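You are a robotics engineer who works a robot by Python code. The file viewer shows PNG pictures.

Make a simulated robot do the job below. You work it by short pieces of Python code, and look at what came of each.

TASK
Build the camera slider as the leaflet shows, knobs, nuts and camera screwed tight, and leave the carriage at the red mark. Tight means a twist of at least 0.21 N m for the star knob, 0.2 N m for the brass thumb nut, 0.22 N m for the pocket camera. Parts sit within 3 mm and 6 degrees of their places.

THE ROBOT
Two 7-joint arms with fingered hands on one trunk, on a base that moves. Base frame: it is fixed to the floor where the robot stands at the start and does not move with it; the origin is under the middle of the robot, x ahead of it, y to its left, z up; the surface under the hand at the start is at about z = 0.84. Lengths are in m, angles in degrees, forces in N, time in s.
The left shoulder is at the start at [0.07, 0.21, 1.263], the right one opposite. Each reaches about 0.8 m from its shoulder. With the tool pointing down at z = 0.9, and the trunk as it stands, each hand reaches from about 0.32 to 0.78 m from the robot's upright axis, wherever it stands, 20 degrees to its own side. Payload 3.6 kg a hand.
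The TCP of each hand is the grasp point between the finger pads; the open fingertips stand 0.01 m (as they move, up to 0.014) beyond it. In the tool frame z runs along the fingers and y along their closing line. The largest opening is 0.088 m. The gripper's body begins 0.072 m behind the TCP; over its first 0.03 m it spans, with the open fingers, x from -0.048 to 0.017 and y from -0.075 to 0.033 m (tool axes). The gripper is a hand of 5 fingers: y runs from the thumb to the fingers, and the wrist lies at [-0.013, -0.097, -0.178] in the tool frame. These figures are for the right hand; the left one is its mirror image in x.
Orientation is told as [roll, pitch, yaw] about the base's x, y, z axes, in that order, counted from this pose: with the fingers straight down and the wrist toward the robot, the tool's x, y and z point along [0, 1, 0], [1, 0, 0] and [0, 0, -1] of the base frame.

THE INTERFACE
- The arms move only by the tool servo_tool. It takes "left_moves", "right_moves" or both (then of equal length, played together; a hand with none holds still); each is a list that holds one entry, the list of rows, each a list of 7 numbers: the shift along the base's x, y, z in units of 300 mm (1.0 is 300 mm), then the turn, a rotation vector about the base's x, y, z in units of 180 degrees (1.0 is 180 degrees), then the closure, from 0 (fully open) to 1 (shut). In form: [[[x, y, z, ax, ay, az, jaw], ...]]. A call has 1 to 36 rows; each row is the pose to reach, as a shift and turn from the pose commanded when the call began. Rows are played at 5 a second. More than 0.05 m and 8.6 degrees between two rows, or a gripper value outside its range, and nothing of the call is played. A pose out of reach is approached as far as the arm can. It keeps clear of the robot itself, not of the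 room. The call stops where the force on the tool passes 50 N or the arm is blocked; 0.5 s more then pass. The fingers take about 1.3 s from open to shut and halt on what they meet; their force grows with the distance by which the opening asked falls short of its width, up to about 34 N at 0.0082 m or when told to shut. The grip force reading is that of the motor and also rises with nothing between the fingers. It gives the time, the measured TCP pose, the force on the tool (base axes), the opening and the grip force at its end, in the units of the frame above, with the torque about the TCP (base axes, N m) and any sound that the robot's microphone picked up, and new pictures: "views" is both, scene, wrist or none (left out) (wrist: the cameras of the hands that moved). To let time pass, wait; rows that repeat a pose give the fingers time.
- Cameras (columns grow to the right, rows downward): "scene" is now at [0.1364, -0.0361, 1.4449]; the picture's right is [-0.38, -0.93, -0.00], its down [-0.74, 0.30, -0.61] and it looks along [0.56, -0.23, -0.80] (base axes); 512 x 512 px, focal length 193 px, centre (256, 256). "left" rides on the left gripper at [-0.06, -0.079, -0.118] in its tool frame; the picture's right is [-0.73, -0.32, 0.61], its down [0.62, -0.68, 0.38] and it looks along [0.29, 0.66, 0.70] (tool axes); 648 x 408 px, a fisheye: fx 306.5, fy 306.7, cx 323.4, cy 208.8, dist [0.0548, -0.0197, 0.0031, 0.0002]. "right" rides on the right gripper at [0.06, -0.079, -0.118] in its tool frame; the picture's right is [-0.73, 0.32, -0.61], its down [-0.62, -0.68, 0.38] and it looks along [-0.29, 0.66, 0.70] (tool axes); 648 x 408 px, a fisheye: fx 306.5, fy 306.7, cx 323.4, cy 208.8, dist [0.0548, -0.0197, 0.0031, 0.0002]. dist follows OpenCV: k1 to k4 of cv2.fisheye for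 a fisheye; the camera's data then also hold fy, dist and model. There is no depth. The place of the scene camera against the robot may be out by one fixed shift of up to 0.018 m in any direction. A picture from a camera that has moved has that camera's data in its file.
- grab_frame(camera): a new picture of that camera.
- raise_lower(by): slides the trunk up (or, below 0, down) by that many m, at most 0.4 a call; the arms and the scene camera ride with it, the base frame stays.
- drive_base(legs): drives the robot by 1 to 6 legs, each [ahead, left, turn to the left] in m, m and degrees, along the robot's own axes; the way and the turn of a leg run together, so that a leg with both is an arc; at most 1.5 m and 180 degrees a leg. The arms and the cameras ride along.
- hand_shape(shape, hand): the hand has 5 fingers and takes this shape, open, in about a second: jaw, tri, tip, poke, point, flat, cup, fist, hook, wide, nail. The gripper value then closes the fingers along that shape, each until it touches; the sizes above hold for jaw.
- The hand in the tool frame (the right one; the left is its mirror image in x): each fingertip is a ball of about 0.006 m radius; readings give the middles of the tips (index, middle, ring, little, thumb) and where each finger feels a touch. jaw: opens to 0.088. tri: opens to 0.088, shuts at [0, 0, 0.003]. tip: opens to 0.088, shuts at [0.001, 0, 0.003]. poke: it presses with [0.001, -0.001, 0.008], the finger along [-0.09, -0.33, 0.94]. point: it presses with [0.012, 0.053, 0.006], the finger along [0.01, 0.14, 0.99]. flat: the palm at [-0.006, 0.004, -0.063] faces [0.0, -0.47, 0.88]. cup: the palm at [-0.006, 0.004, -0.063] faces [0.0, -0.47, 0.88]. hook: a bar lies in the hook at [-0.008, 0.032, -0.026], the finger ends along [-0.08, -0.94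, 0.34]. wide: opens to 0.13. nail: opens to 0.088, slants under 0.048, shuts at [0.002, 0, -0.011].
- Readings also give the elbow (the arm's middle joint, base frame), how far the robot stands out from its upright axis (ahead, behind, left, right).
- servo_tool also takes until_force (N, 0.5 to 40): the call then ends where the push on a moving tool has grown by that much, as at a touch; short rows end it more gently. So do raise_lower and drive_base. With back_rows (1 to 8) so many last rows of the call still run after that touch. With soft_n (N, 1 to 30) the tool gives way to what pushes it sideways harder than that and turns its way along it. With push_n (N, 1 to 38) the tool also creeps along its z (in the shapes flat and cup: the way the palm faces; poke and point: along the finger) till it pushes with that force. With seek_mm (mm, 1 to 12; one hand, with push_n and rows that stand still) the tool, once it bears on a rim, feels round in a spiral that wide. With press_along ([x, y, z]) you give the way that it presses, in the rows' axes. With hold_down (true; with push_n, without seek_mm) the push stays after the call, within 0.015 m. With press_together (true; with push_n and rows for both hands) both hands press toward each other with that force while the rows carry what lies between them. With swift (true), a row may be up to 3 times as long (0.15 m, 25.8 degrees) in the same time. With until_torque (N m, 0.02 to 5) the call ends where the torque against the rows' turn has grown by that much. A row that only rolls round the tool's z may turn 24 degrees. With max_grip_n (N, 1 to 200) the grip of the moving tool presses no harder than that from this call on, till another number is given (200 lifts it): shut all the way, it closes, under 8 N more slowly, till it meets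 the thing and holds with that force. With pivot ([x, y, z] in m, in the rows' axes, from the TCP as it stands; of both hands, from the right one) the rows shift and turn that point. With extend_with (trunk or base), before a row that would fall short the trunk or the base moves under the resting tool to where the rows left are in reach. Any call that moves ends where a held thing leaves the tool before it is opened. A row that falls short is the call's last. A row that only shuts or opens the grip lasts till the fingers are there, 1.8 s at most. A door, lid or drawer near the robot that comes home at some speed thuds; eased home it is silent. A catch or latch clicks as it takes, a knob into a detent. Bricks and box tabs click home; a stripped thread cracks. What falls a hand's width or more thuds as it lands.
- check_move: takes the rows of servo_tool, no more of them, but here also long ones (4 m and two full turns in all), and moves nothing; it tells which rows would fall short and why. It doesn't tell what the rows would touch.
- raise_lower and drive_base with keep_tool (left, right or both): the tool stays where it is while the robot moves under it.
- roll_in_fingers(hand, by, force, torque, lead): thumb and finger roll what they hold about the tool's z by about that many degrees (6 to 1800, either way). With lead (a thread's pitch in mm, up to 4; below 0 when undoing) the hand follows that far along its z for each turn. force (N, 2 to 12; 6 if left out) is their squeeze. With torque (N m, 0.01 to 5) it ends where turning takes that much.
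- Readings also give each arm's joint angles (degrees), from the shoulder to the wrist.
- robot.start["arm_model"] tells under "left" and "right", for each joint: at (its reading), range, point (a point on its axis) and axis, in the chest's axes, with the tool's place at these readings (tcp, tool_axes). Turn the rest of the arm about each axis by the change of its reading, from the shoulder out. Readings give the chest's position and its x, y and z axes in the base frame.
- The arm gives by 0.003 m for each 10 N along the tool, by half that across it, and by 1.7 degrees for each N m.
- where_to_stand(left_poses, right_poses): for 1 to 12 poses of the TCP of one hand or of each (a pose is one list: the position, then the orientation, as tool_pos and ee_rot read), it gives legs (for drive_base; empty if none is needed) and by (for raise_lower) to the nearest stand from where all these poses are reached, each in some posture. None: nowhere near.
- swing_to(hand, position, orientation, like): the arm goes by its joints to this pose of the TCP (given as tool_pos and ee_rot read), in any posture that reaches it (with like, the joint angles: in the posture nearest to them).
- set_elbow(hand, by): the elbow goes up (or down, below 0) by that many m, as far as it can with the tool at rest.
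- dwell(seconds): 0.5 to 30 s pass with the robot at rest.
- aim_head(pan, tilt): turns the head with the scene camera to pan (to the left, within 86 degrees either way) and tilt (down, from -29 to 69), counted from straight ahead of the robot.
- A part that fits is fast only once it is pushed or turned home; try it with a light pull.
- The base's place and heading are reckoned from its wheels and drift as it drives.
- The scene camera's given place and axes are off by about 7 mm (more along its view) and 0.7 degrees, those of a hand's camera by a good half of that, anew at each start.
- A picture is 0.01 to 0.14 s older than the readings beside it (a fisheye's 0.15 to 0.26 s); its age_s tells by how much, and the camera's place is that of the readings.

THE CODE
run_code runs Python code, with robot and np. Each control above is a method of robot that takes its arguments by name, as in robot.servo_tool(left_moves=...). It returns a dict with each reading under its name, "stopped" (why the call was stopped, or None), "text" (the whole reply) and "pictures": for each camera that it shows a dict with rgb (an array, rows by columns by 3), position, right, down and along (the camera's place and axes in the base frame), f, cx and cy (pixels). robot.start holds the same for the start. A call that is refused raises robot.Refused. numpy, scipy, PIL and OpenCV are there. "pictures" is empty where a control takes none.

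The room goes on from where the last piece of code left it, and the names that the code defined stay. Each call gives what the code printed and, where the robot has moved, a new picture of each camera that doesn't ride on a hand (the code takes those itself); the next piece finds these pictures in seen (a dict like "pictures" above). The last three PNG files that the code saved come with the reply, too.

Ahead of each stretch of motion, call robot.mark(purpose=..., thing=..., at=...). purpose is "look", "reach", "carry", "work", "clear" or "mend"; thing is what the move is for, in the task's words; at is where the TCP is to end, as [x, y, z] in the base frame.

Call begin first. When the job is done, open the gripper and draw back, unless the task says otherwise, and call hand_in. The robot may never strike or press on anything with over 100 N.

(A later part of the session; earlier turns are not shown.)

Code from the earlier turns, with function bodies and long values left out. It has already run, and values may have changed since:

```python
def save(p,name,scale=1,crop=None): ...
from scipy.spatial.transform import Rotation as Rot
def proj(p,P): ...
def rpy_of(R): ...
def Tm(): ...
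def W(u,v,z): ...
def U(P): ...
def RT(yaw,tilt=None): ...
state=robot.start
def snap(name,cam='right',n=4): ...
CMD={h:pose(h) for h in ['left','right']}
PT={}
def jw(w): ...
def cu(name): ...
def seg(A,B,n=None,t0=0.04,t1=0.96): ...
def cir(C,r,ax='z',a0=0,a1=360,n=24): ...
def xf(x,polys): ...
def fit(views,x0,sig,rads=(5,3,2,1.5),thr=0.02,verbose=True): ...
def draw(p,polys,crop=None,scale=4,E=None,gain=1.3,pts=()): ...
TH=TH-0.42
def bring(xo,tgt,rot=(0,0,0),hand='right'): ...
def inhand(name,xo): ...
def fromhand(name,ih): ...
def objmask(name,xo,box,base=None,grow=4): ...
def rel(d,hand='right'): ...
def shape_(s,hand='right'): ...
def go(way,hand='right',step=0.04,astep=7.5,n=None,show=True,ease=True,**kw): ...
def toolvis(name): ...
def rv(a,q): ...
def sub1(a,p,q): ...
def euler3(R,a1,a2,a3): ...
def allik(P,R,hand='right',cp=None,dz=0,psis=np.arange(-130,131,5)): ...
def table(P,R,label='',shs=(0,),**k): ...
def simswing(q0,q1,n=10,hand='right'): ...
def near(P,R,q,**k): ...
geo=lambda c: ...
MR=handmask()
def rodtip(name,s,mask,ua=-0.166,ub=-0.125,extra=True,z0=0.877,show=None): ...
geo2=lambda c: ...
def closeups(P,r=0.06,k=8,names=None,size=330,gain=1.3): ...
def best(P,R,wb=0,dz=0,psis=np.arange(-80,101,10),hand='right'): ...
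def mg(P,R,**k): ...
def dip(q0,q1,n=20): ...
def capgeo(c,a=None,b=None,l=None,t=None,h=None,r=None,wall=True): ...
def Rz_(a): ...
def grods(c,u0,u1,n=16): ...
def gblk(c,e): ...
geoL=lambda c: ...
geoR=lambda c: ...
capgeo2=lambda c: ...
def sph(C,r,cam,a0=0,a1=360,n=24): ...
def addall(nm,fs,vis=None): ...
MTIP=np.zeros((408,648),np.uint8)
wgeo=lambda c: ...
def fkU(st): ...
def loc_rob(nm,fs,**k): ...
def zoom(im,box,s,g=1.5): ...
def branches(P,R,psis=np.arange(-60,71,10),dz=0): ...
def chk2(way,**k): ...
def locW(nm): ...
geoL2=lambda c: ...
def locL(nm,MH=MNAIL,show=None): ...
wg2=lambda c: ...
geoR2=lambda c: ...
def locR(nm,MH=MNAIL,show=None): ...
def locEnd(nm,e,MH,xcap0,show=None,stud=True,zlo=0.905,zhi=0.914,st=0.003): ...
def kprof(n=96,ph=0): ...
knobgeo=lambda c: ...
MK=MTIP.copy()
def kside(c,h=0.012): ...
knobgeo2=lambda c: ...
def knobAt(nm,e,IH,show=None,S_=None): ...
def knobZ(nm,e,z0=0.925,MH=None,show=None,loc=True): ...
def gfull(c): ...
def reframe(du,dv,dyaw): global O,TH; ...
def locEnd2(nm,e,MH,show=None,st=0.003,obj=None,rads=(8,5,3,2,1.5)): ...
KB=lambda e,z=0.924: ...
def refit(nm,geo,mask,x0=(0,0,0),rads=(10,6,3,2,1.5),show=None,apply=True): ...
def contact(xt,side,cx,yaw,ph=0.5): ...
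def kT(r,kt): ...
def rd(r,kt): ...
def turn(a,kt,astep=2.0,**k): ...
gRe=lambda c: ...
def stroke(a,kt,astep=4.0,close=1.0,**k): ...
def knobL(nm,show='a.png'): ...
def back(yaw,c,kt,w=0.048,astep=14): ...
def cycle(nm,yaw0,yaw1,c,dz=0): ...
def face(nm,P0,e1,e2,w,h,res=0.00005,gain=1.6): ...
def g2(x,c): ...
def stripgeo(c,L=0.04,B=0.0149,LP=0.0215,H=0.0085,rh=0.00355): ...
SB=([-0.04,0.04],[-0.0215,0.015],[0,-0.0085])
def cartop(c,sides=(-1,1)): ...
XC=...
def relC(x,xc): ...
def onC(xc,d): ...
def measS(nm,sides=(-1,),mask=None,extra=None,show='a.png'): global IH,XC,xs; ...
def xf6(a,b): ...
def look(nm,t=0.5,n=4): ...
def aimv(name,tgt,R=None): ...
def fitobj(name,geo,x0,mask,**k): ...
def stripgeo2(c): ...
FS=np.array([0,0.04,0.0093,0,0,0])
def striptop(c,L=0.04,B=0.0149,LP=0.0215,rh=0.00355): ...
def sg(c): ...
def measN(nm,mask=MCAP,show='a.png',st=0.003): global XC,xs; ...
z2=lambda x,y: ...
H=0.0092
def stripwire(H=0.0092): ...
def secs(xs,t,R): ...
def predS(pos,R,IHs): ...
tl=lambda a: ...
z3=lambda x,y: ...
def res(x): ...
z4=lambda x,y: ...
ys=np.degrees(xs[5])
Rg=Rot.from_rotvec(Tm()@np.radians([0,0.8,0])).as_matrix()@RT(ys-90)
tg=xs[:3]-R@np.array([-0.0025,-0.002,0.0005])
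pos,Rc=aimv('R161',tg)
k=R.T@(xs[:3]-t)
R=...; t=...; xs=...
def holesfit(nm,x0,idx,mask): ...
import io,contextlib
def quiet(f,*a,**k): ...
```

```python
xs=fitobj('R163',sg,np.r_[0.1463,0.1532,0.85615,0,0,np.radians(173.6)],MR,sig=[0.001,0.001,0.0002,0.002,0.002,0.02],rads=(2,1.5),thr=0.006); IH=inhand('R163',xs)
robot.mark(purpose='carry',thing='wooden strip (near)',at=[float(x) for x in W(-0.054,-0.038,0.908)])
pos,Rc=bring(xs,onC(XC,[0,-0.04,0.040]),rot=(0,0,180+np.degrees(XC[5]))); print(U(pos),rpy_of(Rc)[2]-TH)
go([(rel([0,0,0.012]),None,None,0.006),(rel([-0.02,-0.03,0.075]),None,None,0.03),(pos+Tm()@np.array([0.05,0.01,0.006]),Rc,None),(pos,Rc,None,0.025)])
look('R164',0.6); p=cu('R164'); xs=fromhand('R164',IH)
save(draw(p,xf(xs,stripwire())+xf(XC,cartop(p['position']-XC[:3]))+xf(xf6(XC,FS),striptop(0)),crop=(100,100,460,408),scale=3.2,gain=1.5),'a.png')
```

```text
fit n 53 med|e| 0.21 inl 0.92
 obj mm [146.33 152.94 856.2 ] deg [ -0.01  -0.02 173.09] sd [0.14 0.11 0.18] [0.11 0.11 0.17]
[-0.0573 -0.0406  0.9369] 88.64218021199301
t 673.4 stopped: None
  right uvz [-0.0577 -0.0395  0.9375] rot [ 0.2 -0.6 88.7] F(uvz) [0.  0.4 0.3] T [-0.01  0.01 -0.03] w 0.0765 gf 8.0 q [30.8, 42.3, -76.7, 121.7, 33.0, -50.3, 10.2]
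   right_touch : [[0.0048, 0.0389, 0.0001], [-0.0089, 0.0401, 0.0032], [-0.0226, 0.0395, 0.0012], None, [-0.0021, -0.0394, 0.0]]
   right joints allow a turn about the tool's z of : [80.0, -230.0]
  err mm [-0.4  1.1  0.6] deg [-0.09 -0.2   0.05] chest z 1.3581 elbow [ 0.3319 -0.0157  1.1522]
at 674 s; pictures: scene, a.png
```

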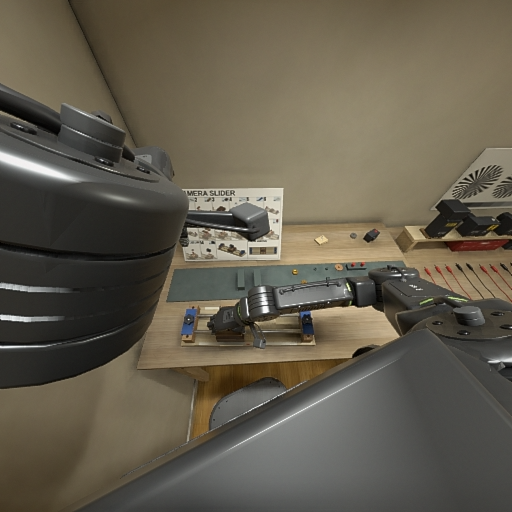

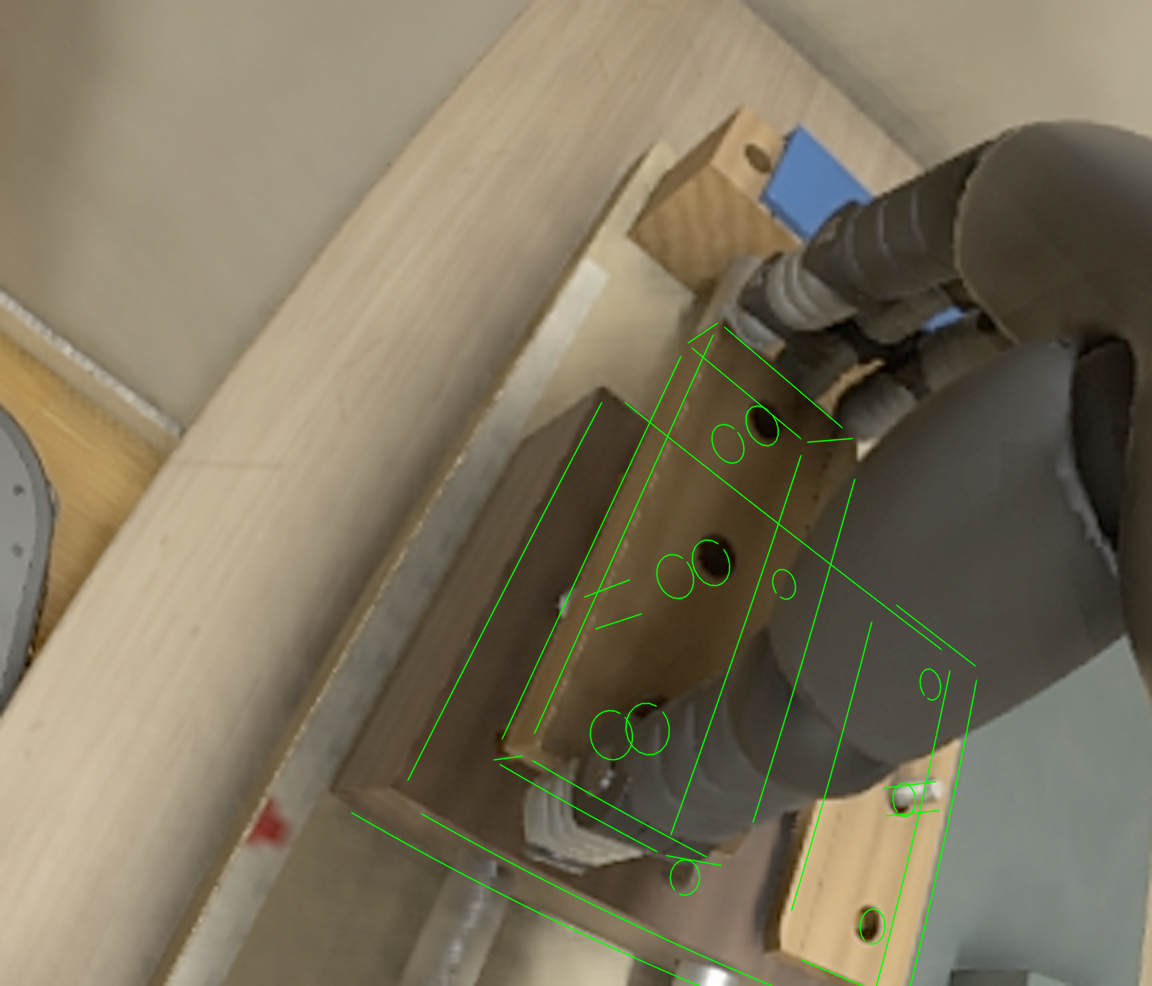

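```python
def carN(c):
    a=0.045;b=0.055;h=0.0357
    G=[seg((-a,-b,0),(a,-b,0),30),seg((-a,-b,-h),(a,-b,-h),30),seg((-a,-b,0),(-a,-b,-h),10),seg((-a,-b,0),(-a,0,0),20),seg((a,-b,0),(a,b,0),30),seg((a,-b,-h),(a,b,-h),30),cir((0.033,0,0),0.00345,n=24)]
    return G
def measN2(nm,mask=MR,show='a.png',st=0.003):
    global XC,xs
    xs=fromhand(nm,IH); M=objmask(nm,xs,SB,mask,2); M2=objmask(nm,xf6(XC,FS),SB,M,2); p=cu(nm); c=p['position']
    gA=lambda x,c:xf(x,carN(c)); gB=lambda x,c:xf(xf6(x,FS),[striptop(c)[i] for i in(0,1,3,6)])
    XC,sd,E=fit([(lambda x:p,gA,M2),(lambda x:p,gB,M)],XC,[st]*3+[0.005,0.005,0.02],rads=(5,4,3,2,1.5),thr=0.005); print(' car',XC[:3]*1000,np.degrees(XC[3:]),sd[:3]*1000)
    xs=fitobj(nm,lambda c:[striptop(c)[i] for i in(0,3,5,6)]+[seg((-0.04,0.0149,-H),(0.04,0.0149,-H),24),seg((-0.04,0.0149,-H),(-0.04,0.005,-H),6),seg((0.04,0.0149,-H),(0.04,0.0149,0),4)],xs,mask,sig=[0.001,0.001,0.0005,0.02,0.02,0.02],rads=(4,3,2,1.5),thr=0.005)
    rr=relC(xf6(xs,np.r_[0,0,0,0,0,np.pi]),XC); print('strip rel carriage',rr,'hole bottom',relC(xf6(xs,np.r_[0,0,-H,0,0,np.pi]),XC)[:3])
    if show: save(draw(p,gA(XC,c)+gB(XC,c)+xf(xs,striptop(c))+xf(XC,[cir((0,-0.04,0),0.003),cir((0,0.04,0.021),0.002)]),E=[np.concatenate(a) for a in zip(*E)],crop=(180,180,420,408),scale=4.6,gain=1.8),show)
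    return rr
rr=measN2('R164')
```

```text
fit n 174 med|e| 0.25 inl 0.92
 car [-54.2506   1.4244 898.6592] [-0.4508  0.0877 -1.2205] [0.0662 0.0799 0.1754]
fit n 63 med|e| 0.17 inl 0.94
 obj mm [-56.11 -36.98 938.31] deg [ -0.72  -0.01 179.4 ] sd [0.24 0.16 0.36] [0.93 0.66 0.26]
strip rel carriage [ -1.0939 -38.7437  39.3439   0.4632  -0.5436   0.6169] hole bottom [ -1.007  -38.6688  30.1446]
at 674 s; pictures: a.png
```

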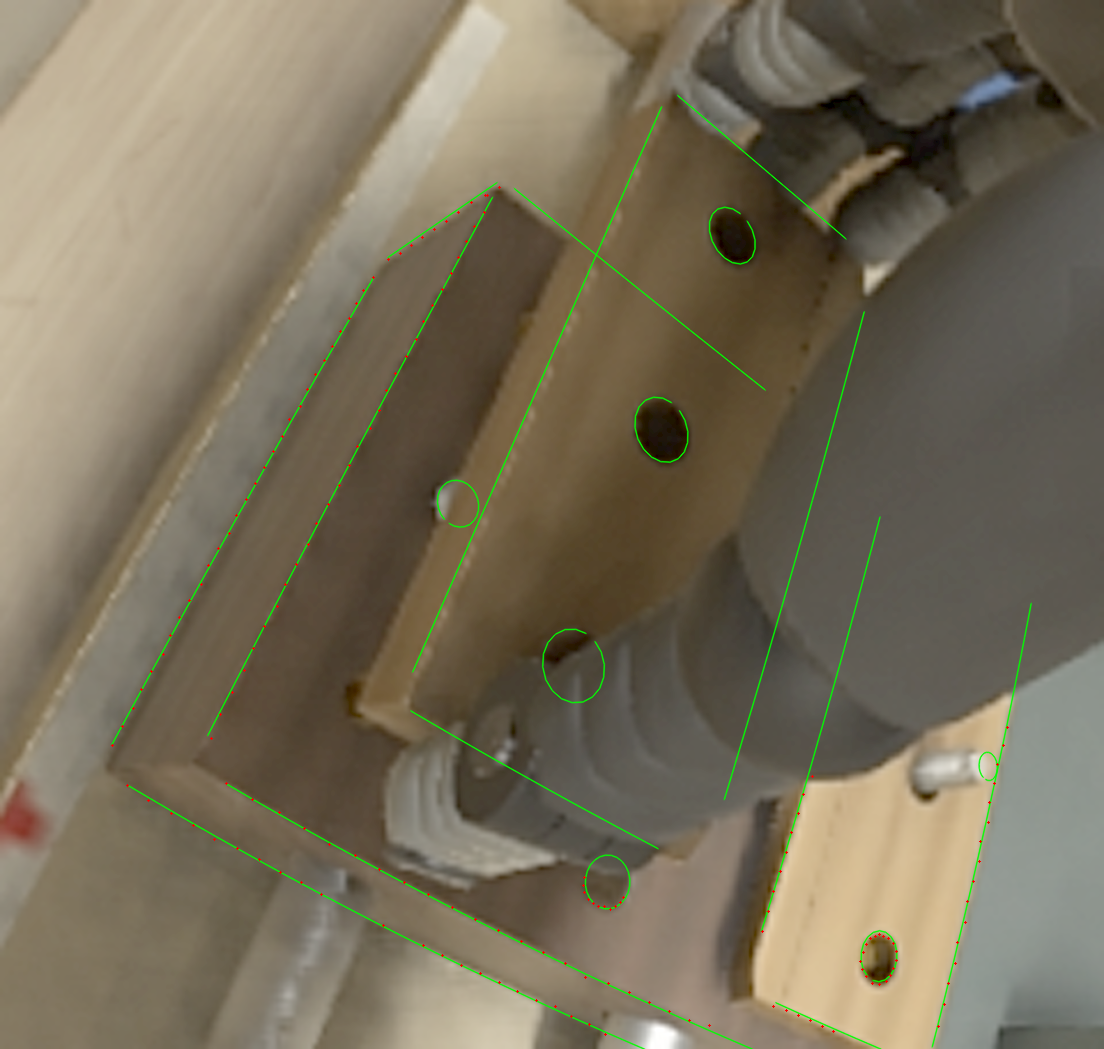

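```python
IH=inhand('R164',xs)
go([(rel([0.001,-0.0013,-0.007]),Rz_(-0.5)@CMD['right'][1],None,0.004)],show=False); look('R165',0.6); rr=measN2('R165')
```

```text
fit n 178 med|e| 0.31 inl 0.89
 car [-53.5563   2.6184 898.4384] [-0.4667  0.1059 -1.1938] [0.0655 0.0824 0.1698]
fit n 70 med|e| 0.14 inl 0.91
 obj mm [-53.69 -37.51 930.96] deg [ -0.17   1.08 177.49] sd [0.22 0.15 0.34] [0.76 0.66 0.21]
strip rel carriage [  0.6438 -40.3877  32.1928  -0.2265  -0.2109  -1.3186] hole bottom [  0.6773 -40.4244  22.9929]
at 676 s; pictures: scene, a.png
```

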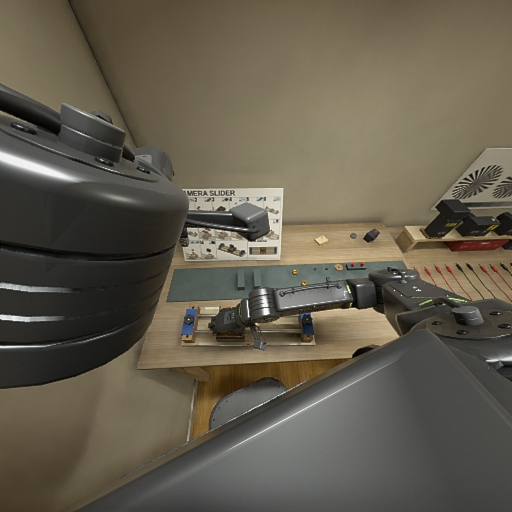

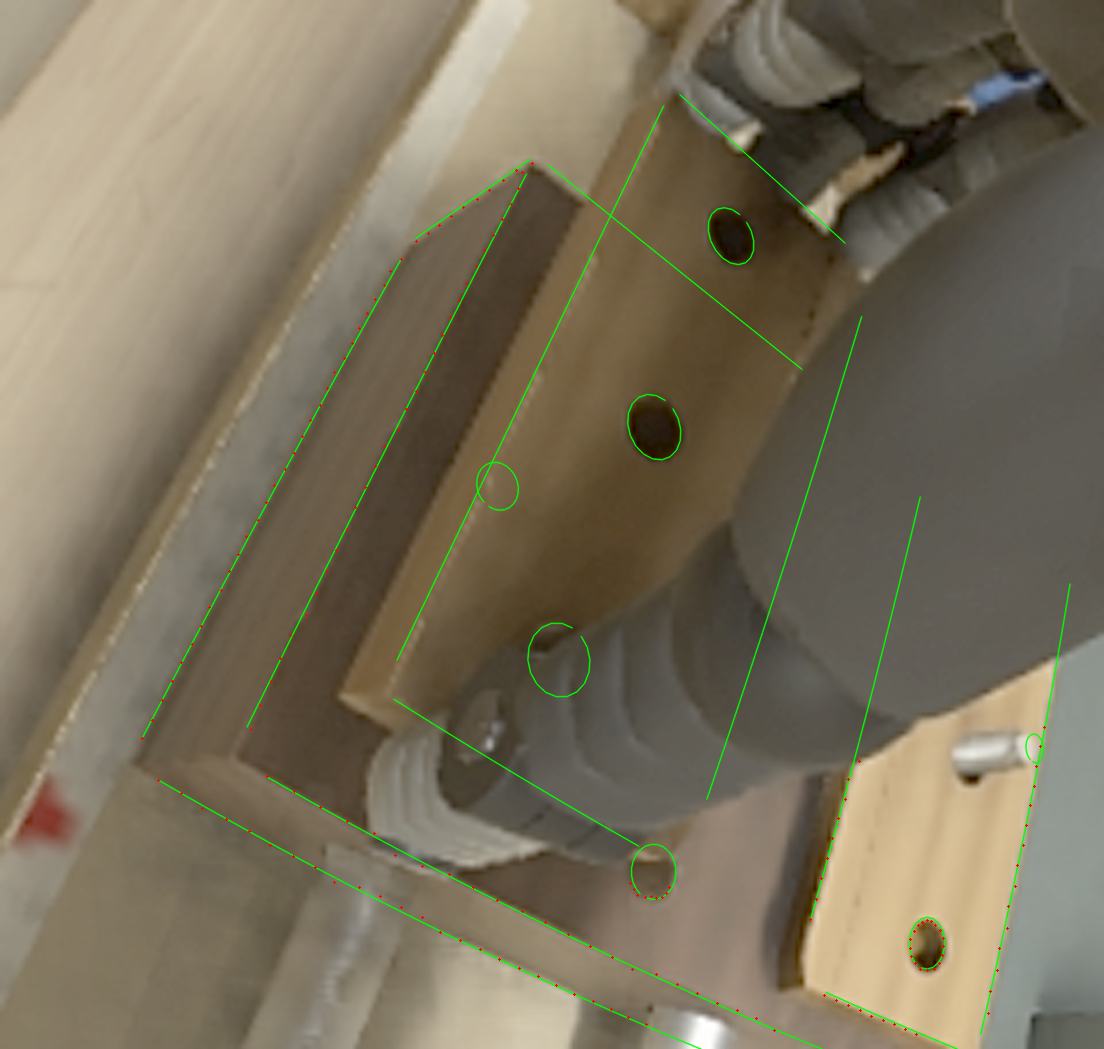

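```python
IH=inhand('R165',xs); Rc=Rz_(0.8)@CMD['right'][1]; pos=rel([-0.0005,0.0003,-0.001])
r=go([(pos,Rc,None),(pos+[0,0,-0.0135],Rc,None,0.0018)],until_force=2.0)
look('R166'); rr=measN2('R166')
```

```text
t 678.1 stopped: None
  right uvz [-0.0568 -0.0406  0.9166] rot [ 0.2 -0.5 88.8] F(uvz) [0.  0.5 0.4] T [0.01 0.01 0.02] w 0.0788 gf 8.2 q [29.2, 41.6, -77.4, 118.1, 31.9, -47.1, 9.0]
   right_touch : [[0.0048, 0.038, 0.0024], [-0.0091, 0.0394, 0.0042], [-0.023, 0.0391, 0.0049], None, [0.0, -0.0415, -0.0006]]
   right joints allow a turn about the tool's z of : [90.0, -230.0]
  err mm [-0.   1.   1.2] deg [-0.09 -0.3  -0.15] chest z 1.3581 elbow [ 0.3298 -0.0211  1.1433]
fit n 179 med|e| 0.27 inl 0.89
 car [-53.8674   2.438  899.1612] [-0.3562  0.0954 -1.4334] [0.0632 0.0733 0.1391]
fit n 69 med|e| 0.25 inl 0.83
 obj mm [-54.35 -37.31 916.75] deg [ -2.7    3.5  178.95] sd [0.19 0.15 0.35] [0.73 0.69 0.23]
strip rel carriage [  0.4872 -39.8579  17.3391  -1.8631  -1.8517   0.4269] hole bottom [  0.7855 -40.1558   8.1488]
at 679 s; pictures: scene, a.png
```

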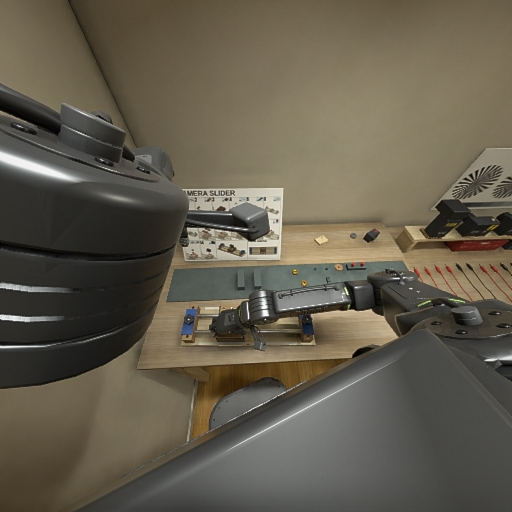

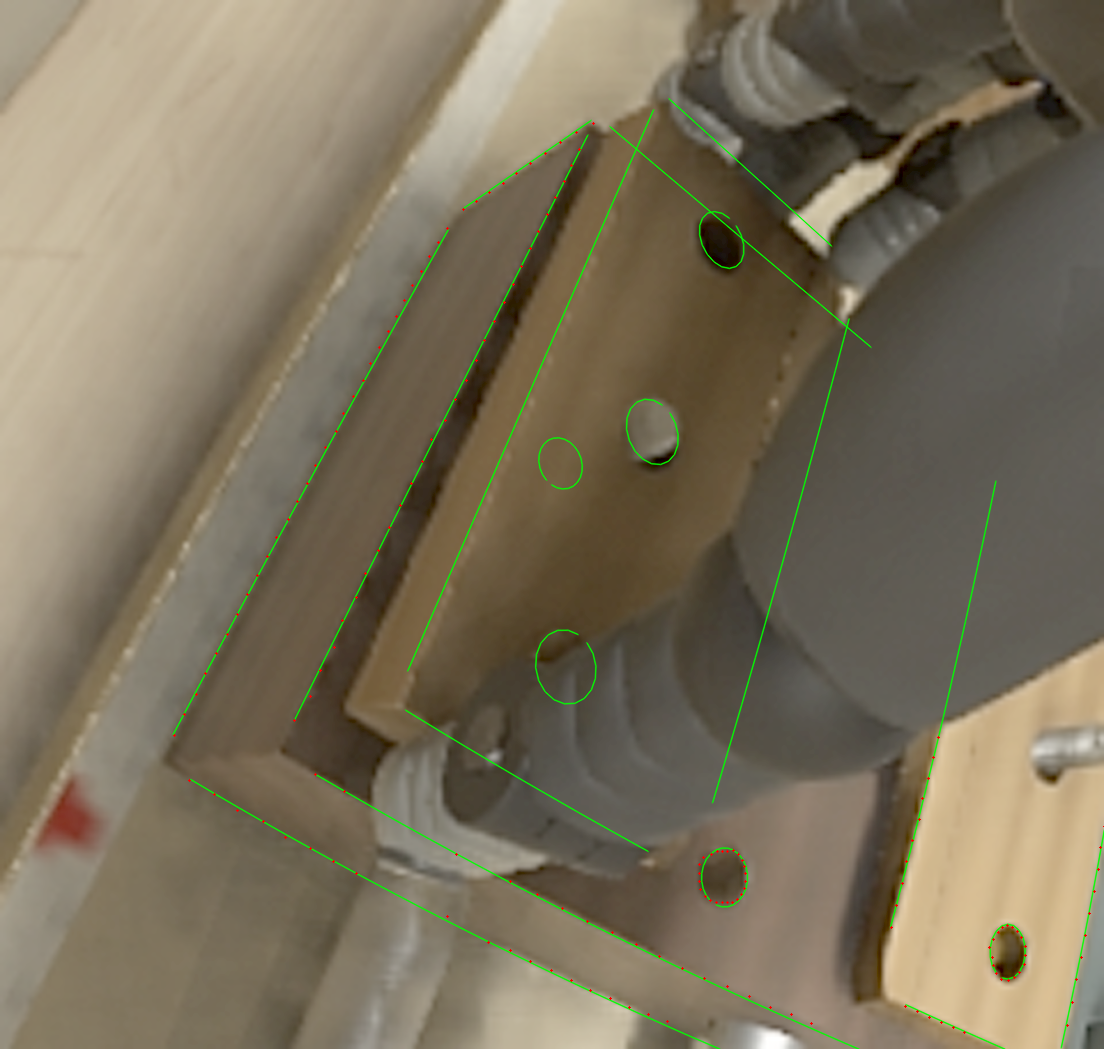

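```python
IH=inhand('R166',xs)
r=go([(rel([0,0,-0.011]),None,None,0.0015)],until_force=3.5)
look('R167'); rr=measN2('R167'); print(state.get('right_touch'))
```

```text
t 680.5 stopped: stopped in row 7 (right hand): the force on the tool changed by as much as was asked; the commanded pose now lies on the row's line, as far along as the tool got
  right uvz [-0.0592 -0.0403  0.9111] rot [ 0.2 -0.8 88.9] F(uvz) [-0.3 -0.8  1.2] T [0.03 0.06 0.01] w 0.0786 gf 7.5 q [28.8, 41.2, -77.6, 117.1, 31.5, -46.1, 8.7]
   right_touch : [[0.0052, 0.0378, 0.0015], [-0.008, 0.0377, 0.0042], [-0.0234, 0.0389, 0.0038], None, [-0.0002, -0.0415, 0.0004]]
   right joints allow a turn about the tool's z of : [90.0, -230.0]
   stopped in row 7 (right hand) : the force on the tool changed by as much as was asked; the commanded pose now lies on the row's line, as far along as the tool got
  (CMD reset to measured)
  err mm [-2.4  1.3  6.7] deg [-0.09 -0.   -0.05] chest z 1.3581 elbow [ 0.3288 -0.023   1.1435]
fit n 156 med|e| 0.31 inl 0.87
 car [-54.6572   2.1464 899.5088] [-0.2121  0.1078 -1.1744] [0.0694 0.0893 0.1447]
fit n 71 med|e| 0.20 inl 0.79
 obj mm [-54.83 -37.53 910.99] deg [ -3.02   5.58 178.53] sd [0.21 0.16 0.37] [0.67 0.73 0.22]
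strip rel carriage [  0.6227 -39.7141  11.3326  -3.3459  -2.0779  -0.1935] hole bottom [  0.9552 -40.2515   2.1543]
[[0.0045, 0.0376, 0.0022], [-0.0087, 0.038, 0.004], [-0.0229, 0.0386, 0.0043], None, [0.0004, -0.0419, -0.0007]]
at 681 s; pictures: scene, a.png
```

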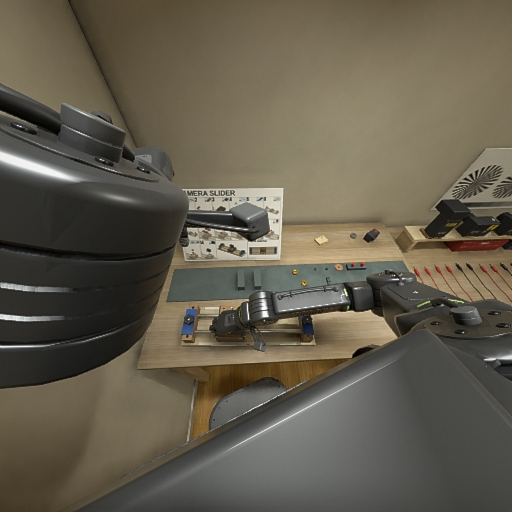

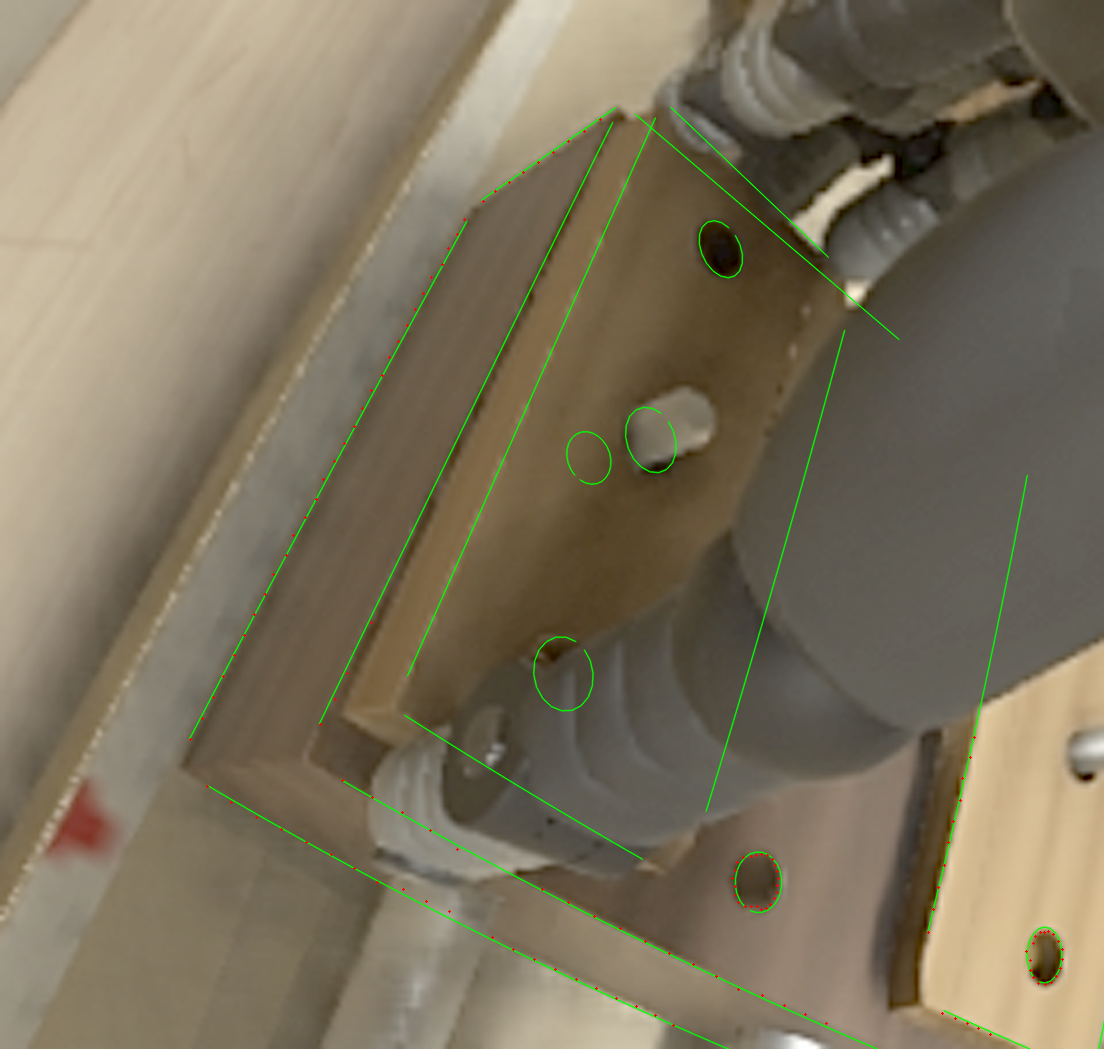

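```python
robot.mark(purpose='clear',thing='wooden strip (near)',at=[float(x) for x in W(0.0,0.02,0.96)])
go([(None,None,0.0),(rel([0,0,0.022]),None,None,0.012),(W(0.0,0.03,0.96),RT(80),None)]); look('R168')
p=cu('R168'); NS=np.array([0,-0.04,0.0093,0,0,np.pi])
def carAll(c,hid=None):
    return [cartop(c,())[i] for i in(2,3)]+[cir((s*0.033,0,0),0.00345,n=24) for s in(-1,1)]+[seg((0.045,-0.055,-0.0357),(0.045,0.055,-0.0357),30)]
XC=fitobj('R168',carAll,XC,MR,sig=[0.003]*3+[0.005,0.005,0.02],rads=(6,4,3,2,1.5),thr=0.006)
for nm_,S_ in(('near',NS),('far',FS)):
    x=fitobj('R168',striptop,xf6(XC,S_),MR,sig=[0.001,0.001,0.002,0.03,0.03,0.02],rads=(3,2,1.5),thr=0.006); print(nm_,relC(xf6(x,np.r_[0,0,0,0,0,S_[5]]),XC))
save(draw(p,xf(XC,carAll(0))+xf(xf6(XC,NS),striptop(0))+xf(xf6(XC,FS),striptop(0)),crop=(100,100,400,330),scale=4,gain=1.4),'a.png')
save(closeups(U(PT['nut2'])-[0,0,0.005],r=0.025,k=8),'b.png')
```

```text
t 683.8 stopped: None
  right uvz [0.0017 0.0302 0.9578] rot [-0.4  0.  80.2] F(uvz) [ 0.1 -0.4 -0.2] T [0.01 0.02 0.  ] w 0.0876 gf 0.0 q [32.7, 54.9, -71.3, 123.0, 41.6, -45.4, 9.5]
   right joints allow a turn about the tool's z of : [50.0, -220.0]
  err mm [ 1.7  0.2 -2.2] deg [ 0.39 -0.07  0.19] chest z 1.3581 elbow [ 0.3829 -0.0126  1.196 ]
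fit n 118 med|e| 0.15 inl 0.97
 obj mm [-54.93   2.38 896.72] deg [-0.21  0.1  -0.86] sd [0.14 0.11 0.27] [0.24 0.12 0.12]
fit n 128 med|e| 0.09 inl 0.91
 obj mm [-54.32 -37.48 907.02] deg [ -0.4    0.06 178.86] sd [0.27 0.05 0.4 ] [0.36 0.92 0.11]
near [  1.1826 -39.881   10.157    0.1758  -0.3584  -0.2893]
fit n 114 med|e| 0.19 inl 0.93
 obj mm [-54.18  43.22 905.58] deg [-0.31  0.01 -0.77] sd [0.49 0.34 0.7 ] [0.61 0.35 0.22]
far [ 0.1178 40.8107  9.0132 -0.0962 -0.0931  0.0834]
Traceback (most recent call last):
  File "code279", line 9, in <module>
    save(draw(p,xf(XC,carAll(0))+xf(xf6(XC,NS),striptop(0))+xf(xf6(XC,FS),striptop(0)),crop=(100,100,400,330),scale=4,gain=1.4),'a.png')
                      ~~~~~~^^^
  File "code279", line 5, in carAll
    return [cartop(c,())[i] for i in(2,3)]+[cir((s*0.033,0,0),0.00345,n=24) for s in(-1,1)]+[seg((0.045,-0.055,-0.0357),(0.045,0.055,-0.0357),30)]
            ~~~~~~^^^^^^
  File "code239", line 6, in cartop
    if c[0]>a+0.02: G+=[seg((a,-b,-0.0357),(a,b,-0.0357),24)]
       ~^^^
TypeError: 'int' object is not subscriptable
at 684 s; pictures: scene
```

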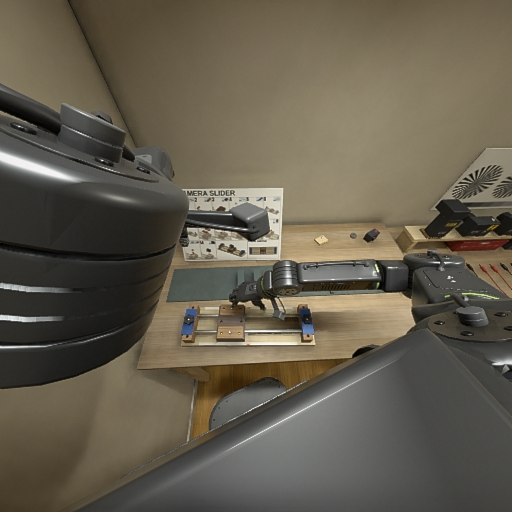

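```python
save(draw(p,xf(XC,carAll([0,0,0.1]))+xf(xf6(XC,NS),striptop(0))+xf(xf6(XC,FS),striptop(0)),crop=(100,100,400,330),scale=4,gain=1.4),'a.png')
save(closeups(U(PT['nut2'])-[0,0,0.005],r=0.025,k=8),'b.png'); save(closeups(U(PT['nut1'])-[0,0,0.005],r=0.025,k=8),'c.png')
```

```text
at 684 s; pictures: a.png, b.png, c.png
```

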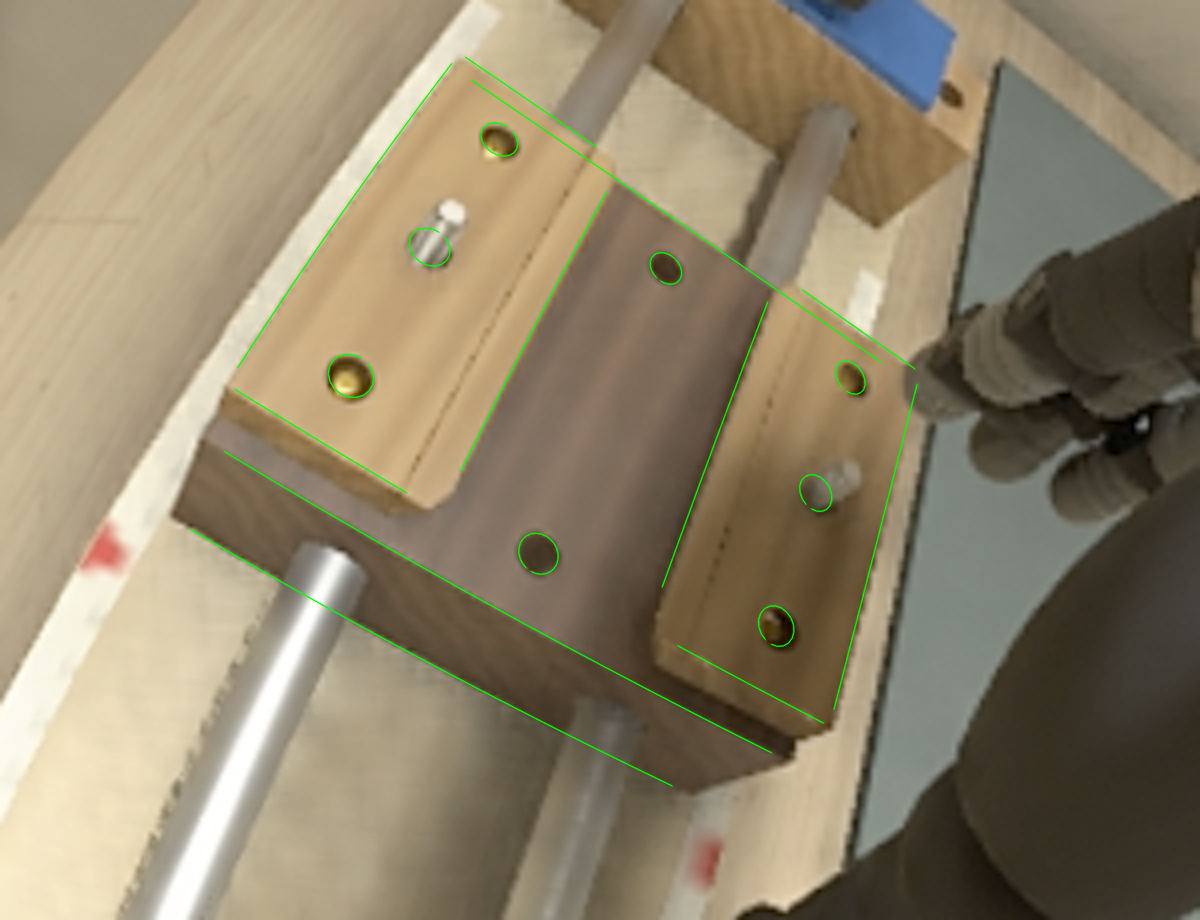

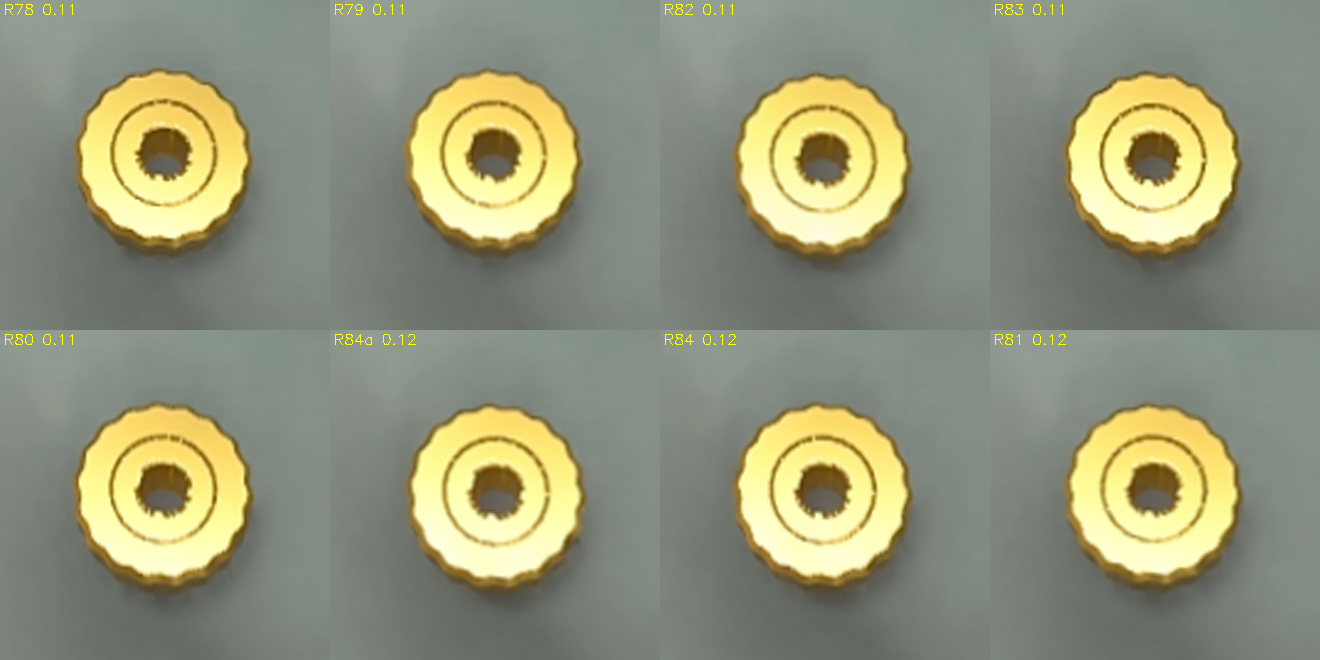

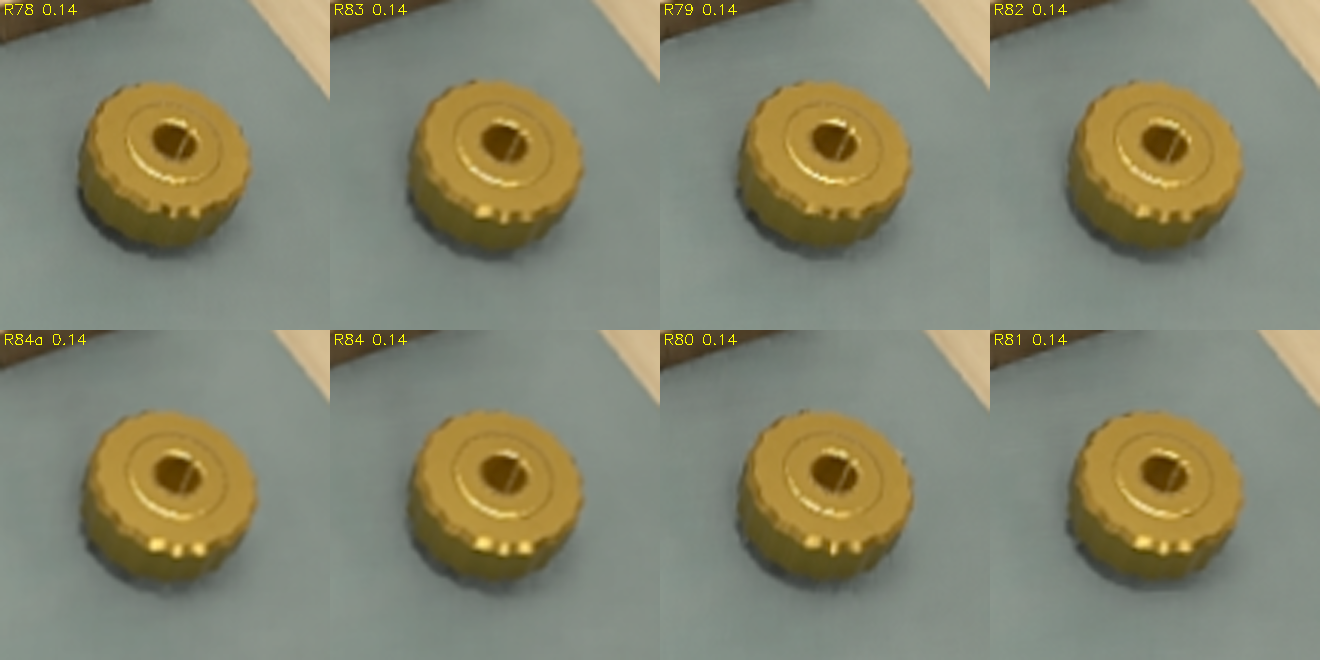

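```python
def nutgeo(c,R_=0.0126,hb=0.009,side=True):
    G=[cir((0,0,0),0.0033,n=20),cir((0,0,0),0.0075,n=28)]
    a0=np.arctan2(c[1],c[0]); a=a0+np.pi+np.linspace(-1.45,1.45,28); G.append(np.stack([R_*np.cos(a),R_*np.sin(a),0*a-0.0004],1))
    if side:
        a=a0+np.linspace(-1.3,1.3,24); G.append(np.stack([R_*np.cos(a),R_*np.sin(a),0*a-hb],1))
    return G
ims=[]
for nm,f in(('R78','nut2'),('R78','nut1'),('R145','nut2'),('R136','nut2')):
    p=cu(nm); P=U(PT[f]); c=p['position']
    g=lambda x,c_:xf(np.r_[x[:3],0,0,0],nutgeo(c-P,x[3],x[4]))
    x,sd,E=fit([(lambda x:p,g,MTIP)],np.r_[P,0.0126,0.009],[0.003,0.003,0.001,0.001,0.002],rads=(6,4,2,1.5),thr=0.01); print(nm,f,x*1000,sd*1000)
    uv=proj(p,P).astype(int); ims.append(draw(p,g(x,c)+[cir((x[0],x[1],x[2]-0.0125),0.0075)],crop=(uv[0]-40,min(uv[1]-40,328),uv[0]+40,min(uv[1]+40,408)),scale=4.2,gain=1.3))
save(np.hstack(ims),'a.png')
N1=U(PT['nut1']); N2=U(PT['nut2'])
for y in(60,90): table(W(N2[0],N2[1],0.856),RT(y),'nut2 %d'%y)
for y in(130,110,90,60,40,25): table(W(-0.054,0.04,0.917),RT(y),'far stud %d'%y)
for y in(130,110,90,60,40,25): table(W(-0.054,-0.04,0.917),RT(y),'near stud %d'%y)
```

```text
fit n 91 med|e| 0.28 inl 0.85
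R78 nut2 [222.0338 166.1748 855.8704  11.4861  13.3227] [0.1187 0.085  0.4088 0.0693 0.6091]
fit n 100 med|e| 0.26 inl 0.83
R78 nut1 [192.6908 220.0544 856.0154  11.4478  12.8993] [0.335  0.4342 0.582  0.0995 0.2392]
fit n 91 med|e| 0.26 inl 0.92
R145 nut2 [223.5623 167.2388 857.2345  11.7023  12.2563] [0.7818 0.6215 0.8272 0.1478 0.2874]
fit n 81 med|e| 0.22 inl 0.80
R136 nut2 [221.7521 165.4435 857.1548  11.3925   4.3471] [0.1187 0.0476 0.6427 0.0789 1.1966]
nut2 60
   sh0 N psi -95..20 best -5 mg 58 [ 11.  65. -49.  86.  96. -23. -48.] [ 0.44 -0.06  1.21]
   sh0 N psi 30..40 best 30 mg 17 [  67.   65. -128.   86. -147.   -7. -141.] [0.41 0.01 1.28]
   sh0 N psi 130..130 best 130 mg 4 [  77.    5.  143.   86.  -52.  -72. -157.] [0.14 0.08 1.27]
   sh0 F psi -90..40 best 15 mg 53 [ 43.  69. -94.  86. -52.  10. 114.] [ 0.43 -0.02  1.26]
   sh0 F psi 130..130 best 130 mg 4 [ 77.   5. 143.  86. 128.  72.  23.] [0.14 0.08 1.27]
nut2 90
   sh0 N psi -60..25 best 0 mg 39 [ 29.  62. -66.  73. 122. -42. -93.] [ 0.41 -0.03  1.22]
   sh0 N psi 130..130 best 130 mg 5 [  76.    9.  142.   73.  -75.  -74. -166.] [0.16 0.08 1.26]
   sh0 F psi -60..40 best 15 mg 45 [ 48.  64. -95.  73. -39.  36.  78.] [ 0.41 -0.    1.25]
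   sh0 F psi 130..130 best 130 mg 5 [ 76.   9. 142.  73. 105.  74.  14.] [0.16 0.08 1.26]
far stud 130
   sh0 N psi -25..55 best 25 mg 39 [  67.   35. -108.   92.  107.  -39.  -69.] [0.26 0.07 1.25]
   sh0 F psi -25..60 best 25 mg 39 [  67.   35. -108.   92.  -73.   39.  111.] [0.26 0.07 1.25]
far stud 110
   sh0 N psi -45..55 best 15 mg 44 [ 56.  41. -95. 100.  81. -36. -37.] [0.3  0.05 1.21]
   sh0 F psi -45..60 best 0 mg 33 [  41.   40.  -76.  100. -106.   47.  139.] [0.31 0.02 1.17]
far stud 90
   sh0 N psi -60..60 best 0 mg 37 [ 36.  42. -74. 107.  52. -43.  -8.] [0.32 0.   1.16]
   sh0 F psi -60..-5 best -30 mg 19 [  12.   29.  -41.  107. -133.   62.  152.] [ 0.3  -0.08  1.09]
   sh0 F psi 25..45 best 35 mg 21 [  72.   38. -120.  107. -140.   22. -151.] [0.28 0.08 1.27]
far stud 60
   sh0 N psi -90..60 best 15 mg 31 [ 46.  42. -93. 113.  16. -49.  54.] [0.31 0.03 1.19]
   sh0 F psi -25..0 best -15 mg 3 [  16.   35.  -56.  113. -161.   57. -157.] [ 0.32 -0.07  1.11]
far stud 40
   sh0 N psi -85..65 best 45 mg 19 [  71.   30. -125.  115.   10.  -62.  103.] [0.24 0.08 1.25]
far stud 25
   sh0 N psi -85..70 best -70 mg 15 [-15.  -8. -20. 114. -20. -66.  12.] [ 0.18 -0.27  1.06]
   sh0 F psi -70..-60 best -70 mg 4 [ -15.   -8.  -20.  114.  160.   66. -168.] [ 0.18 -0.27  1.06]
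   sh0 F psi 65..70 best 70 mg 3 [  85.   13. -142.  114. -161.   68.  -45.] [0.15 0.09 1.31]
near stud 130
   sh0 N psi -25..65 best 20 mg 38 [ 56.  37. -99. 106.  81. -41. -47.] [0.28 0.05 1.21]
   sh0 F psi -25..65 best 20 mg 38 [ 56.  37. -99. 106. -99.  41. 133.] [0.28 0.05 1.21]
near stud 110
   sh0 N psi -40..60 best 5 mg 31 [ 36.  41. -80. 113.  57. -47. -23.] [0.32 0.   1.16]
   sh0 F psi -40..20 best -10 mg 24 [  21.   37.  -62.  113. -125.   57.  147.] [ 0.32 -0.05  1.12]
   sh0 F psi 45..55 best 50 mg 14 [  79.   30. -133.  113. -144.   16. -152.] [0.24 0.09 1.29]
near stud 90
   sh0 N psi -60..65 best -10 mg 26 [ 15.  38. -60. 118.  35. -55.  -6.] [ 0.33 -0.07  1.11]
   sh0 F psi -60..-15 best -30 mg 15 [   0.   27.  -41.  118. -146.   65.  157.] [ 0.31 -0.14  1.08]
   sh0 F psi 10..35 best 20 mg 13 [  48.   42.  -98.  118. -151.   40. -156.] [0.31 0.03 1.19]
near stud 60
   sh0 N psi -85..70 best 40 mg 22 [  60.   34. -118.  122.    3.  -59.   82.] [0.27 0.06 1.21]
near stud 40
   sh0 N psi -80..75 best -60 mg 17 [-25.  -2. -27. 122. -15. -64.   4.] [ 0.22 -0.31  1.07]
near stud 25
   sh0 N psi -80..-25 best -60 mg 16 [-26.  -5. -30. 121. -30. -65.  21.] [ 0.21 -0.33  1.07]
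   sh0 F psi -70..-25 best -55 mg 13 [ -24.   -2.  -33.  121.  151.   67. -155.] [ 0.22 -0.31  1.07]
at 684 s; pictures: a.png
```

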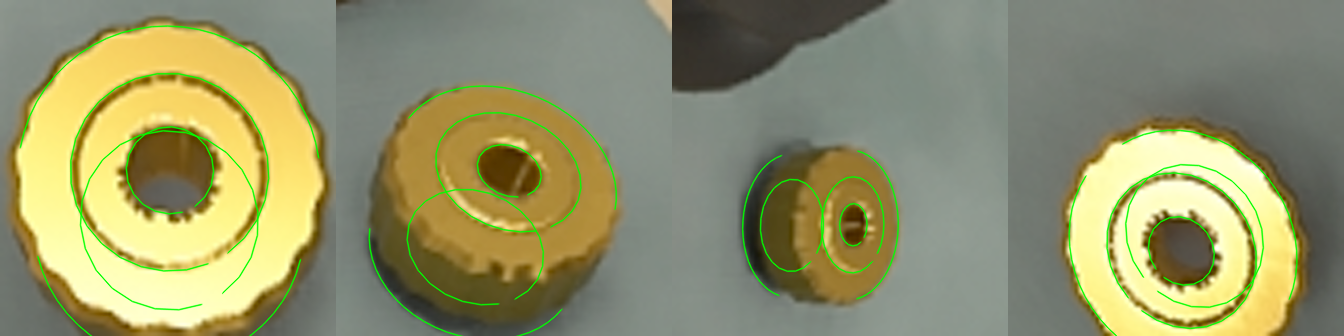

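```python
def nutgeo(c,R_=0.0118,hb=0.009,side=False):
    G=[cir((0,0,0),0.0033,n=20),cir((0,0,0),0.0075,n=28)]
    a0=np.arctan2(c[1],c[0]); a=a0+np.pi+np.linspace(-1.45,1.45,28); G.append(np.stack([R_*np.cos(a),R_*np.sin(a),0*a-0.0004],1))
    return G
N2=np.array([0.222,0.1662,0.8565]); Rg=RT(78); kin=np.array([0.0003,-0.001,-0.001]); tg=N2-(Tm().T@Rg)@kin
robot.mark(purpose='reach',thing='brass thumb nut (first)',at=[float(x) for x in W(*tg)])
shape_('tip')
go([(W(tg[0]-0.03,tg[1]-0.02,0.93),Rg,jw(0.042)),(W(tg[0],tg[1],0.88),Rg,jw(0.036),0.025)])
look('R169'); p=cu('R169')
xn=fitobj('R169',nutgeo,np.r_[N2,0,0,0],MK,sig=[0.003,0.003,0.002,0.003,0.003,0.001],rads=(8,5,3,2,1.5),thr=0.01)
t,R=toolvis('R169'); print('in tool',R.T@(xn[:3]-t)*1000)
save(draw(p,xf(xn,nutgeo(p['position']-xn[:3])),crop=(220,210,360,350),scale=6,gain=1.5),'a.png')
```

```text
t 685.2 stopped: None
  right uvz [0.0003 0.03   0.9583] rot [-0.4  0.  80.2] F(uvz) [ 0.  -0.1 -0.1] T [-0.    0.01 -0.02] w 0.0828 gf 0.1 q [32.8, 54.8, -71.3, 123.0, 41.6, -45.5, 9.5]
[[-0.0002, 0.0494, 0.0021], [-0.0076, -0.0031, -0.0355], [-0.021, -0.0055, -0.0438], [-0.0315, -0.0064, -0.0451], [-0.0007, -0.0506, 0.001]]
t 687.8 stopped: None
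  right uvz [0.2231 0.1658 0.8788] rot [-0.1  0.  78.1] F(uvz) [-0.1 -0.3  0.4] T [0.01 0.02 0.01] w 0.0376 gf 0.1 q [27.2, 68.6, -66.4, 83.7, 118.4, -31.3, -76.7]
   right joints allow a turn about the tool's z of : [10.0, -140.0]
  err mm [ 2.  -0.9 -1.2] deg [ 0.1  -0.02  0.09] chest z 1.358 elbow [ 0.4379 -0.0377  1.2406]
fit n 55 med|e| 0.29 inl 0.87
 obj mm [222.26 166.35 856.92] deg [ 0.   -0.01 -0.  ] sd [0.53 0.54 0.98] [0.17 0.17 0.06]
in tool [-0.033   0.8037 21.6589]
at 688 s; pictures: scene, a.png
```

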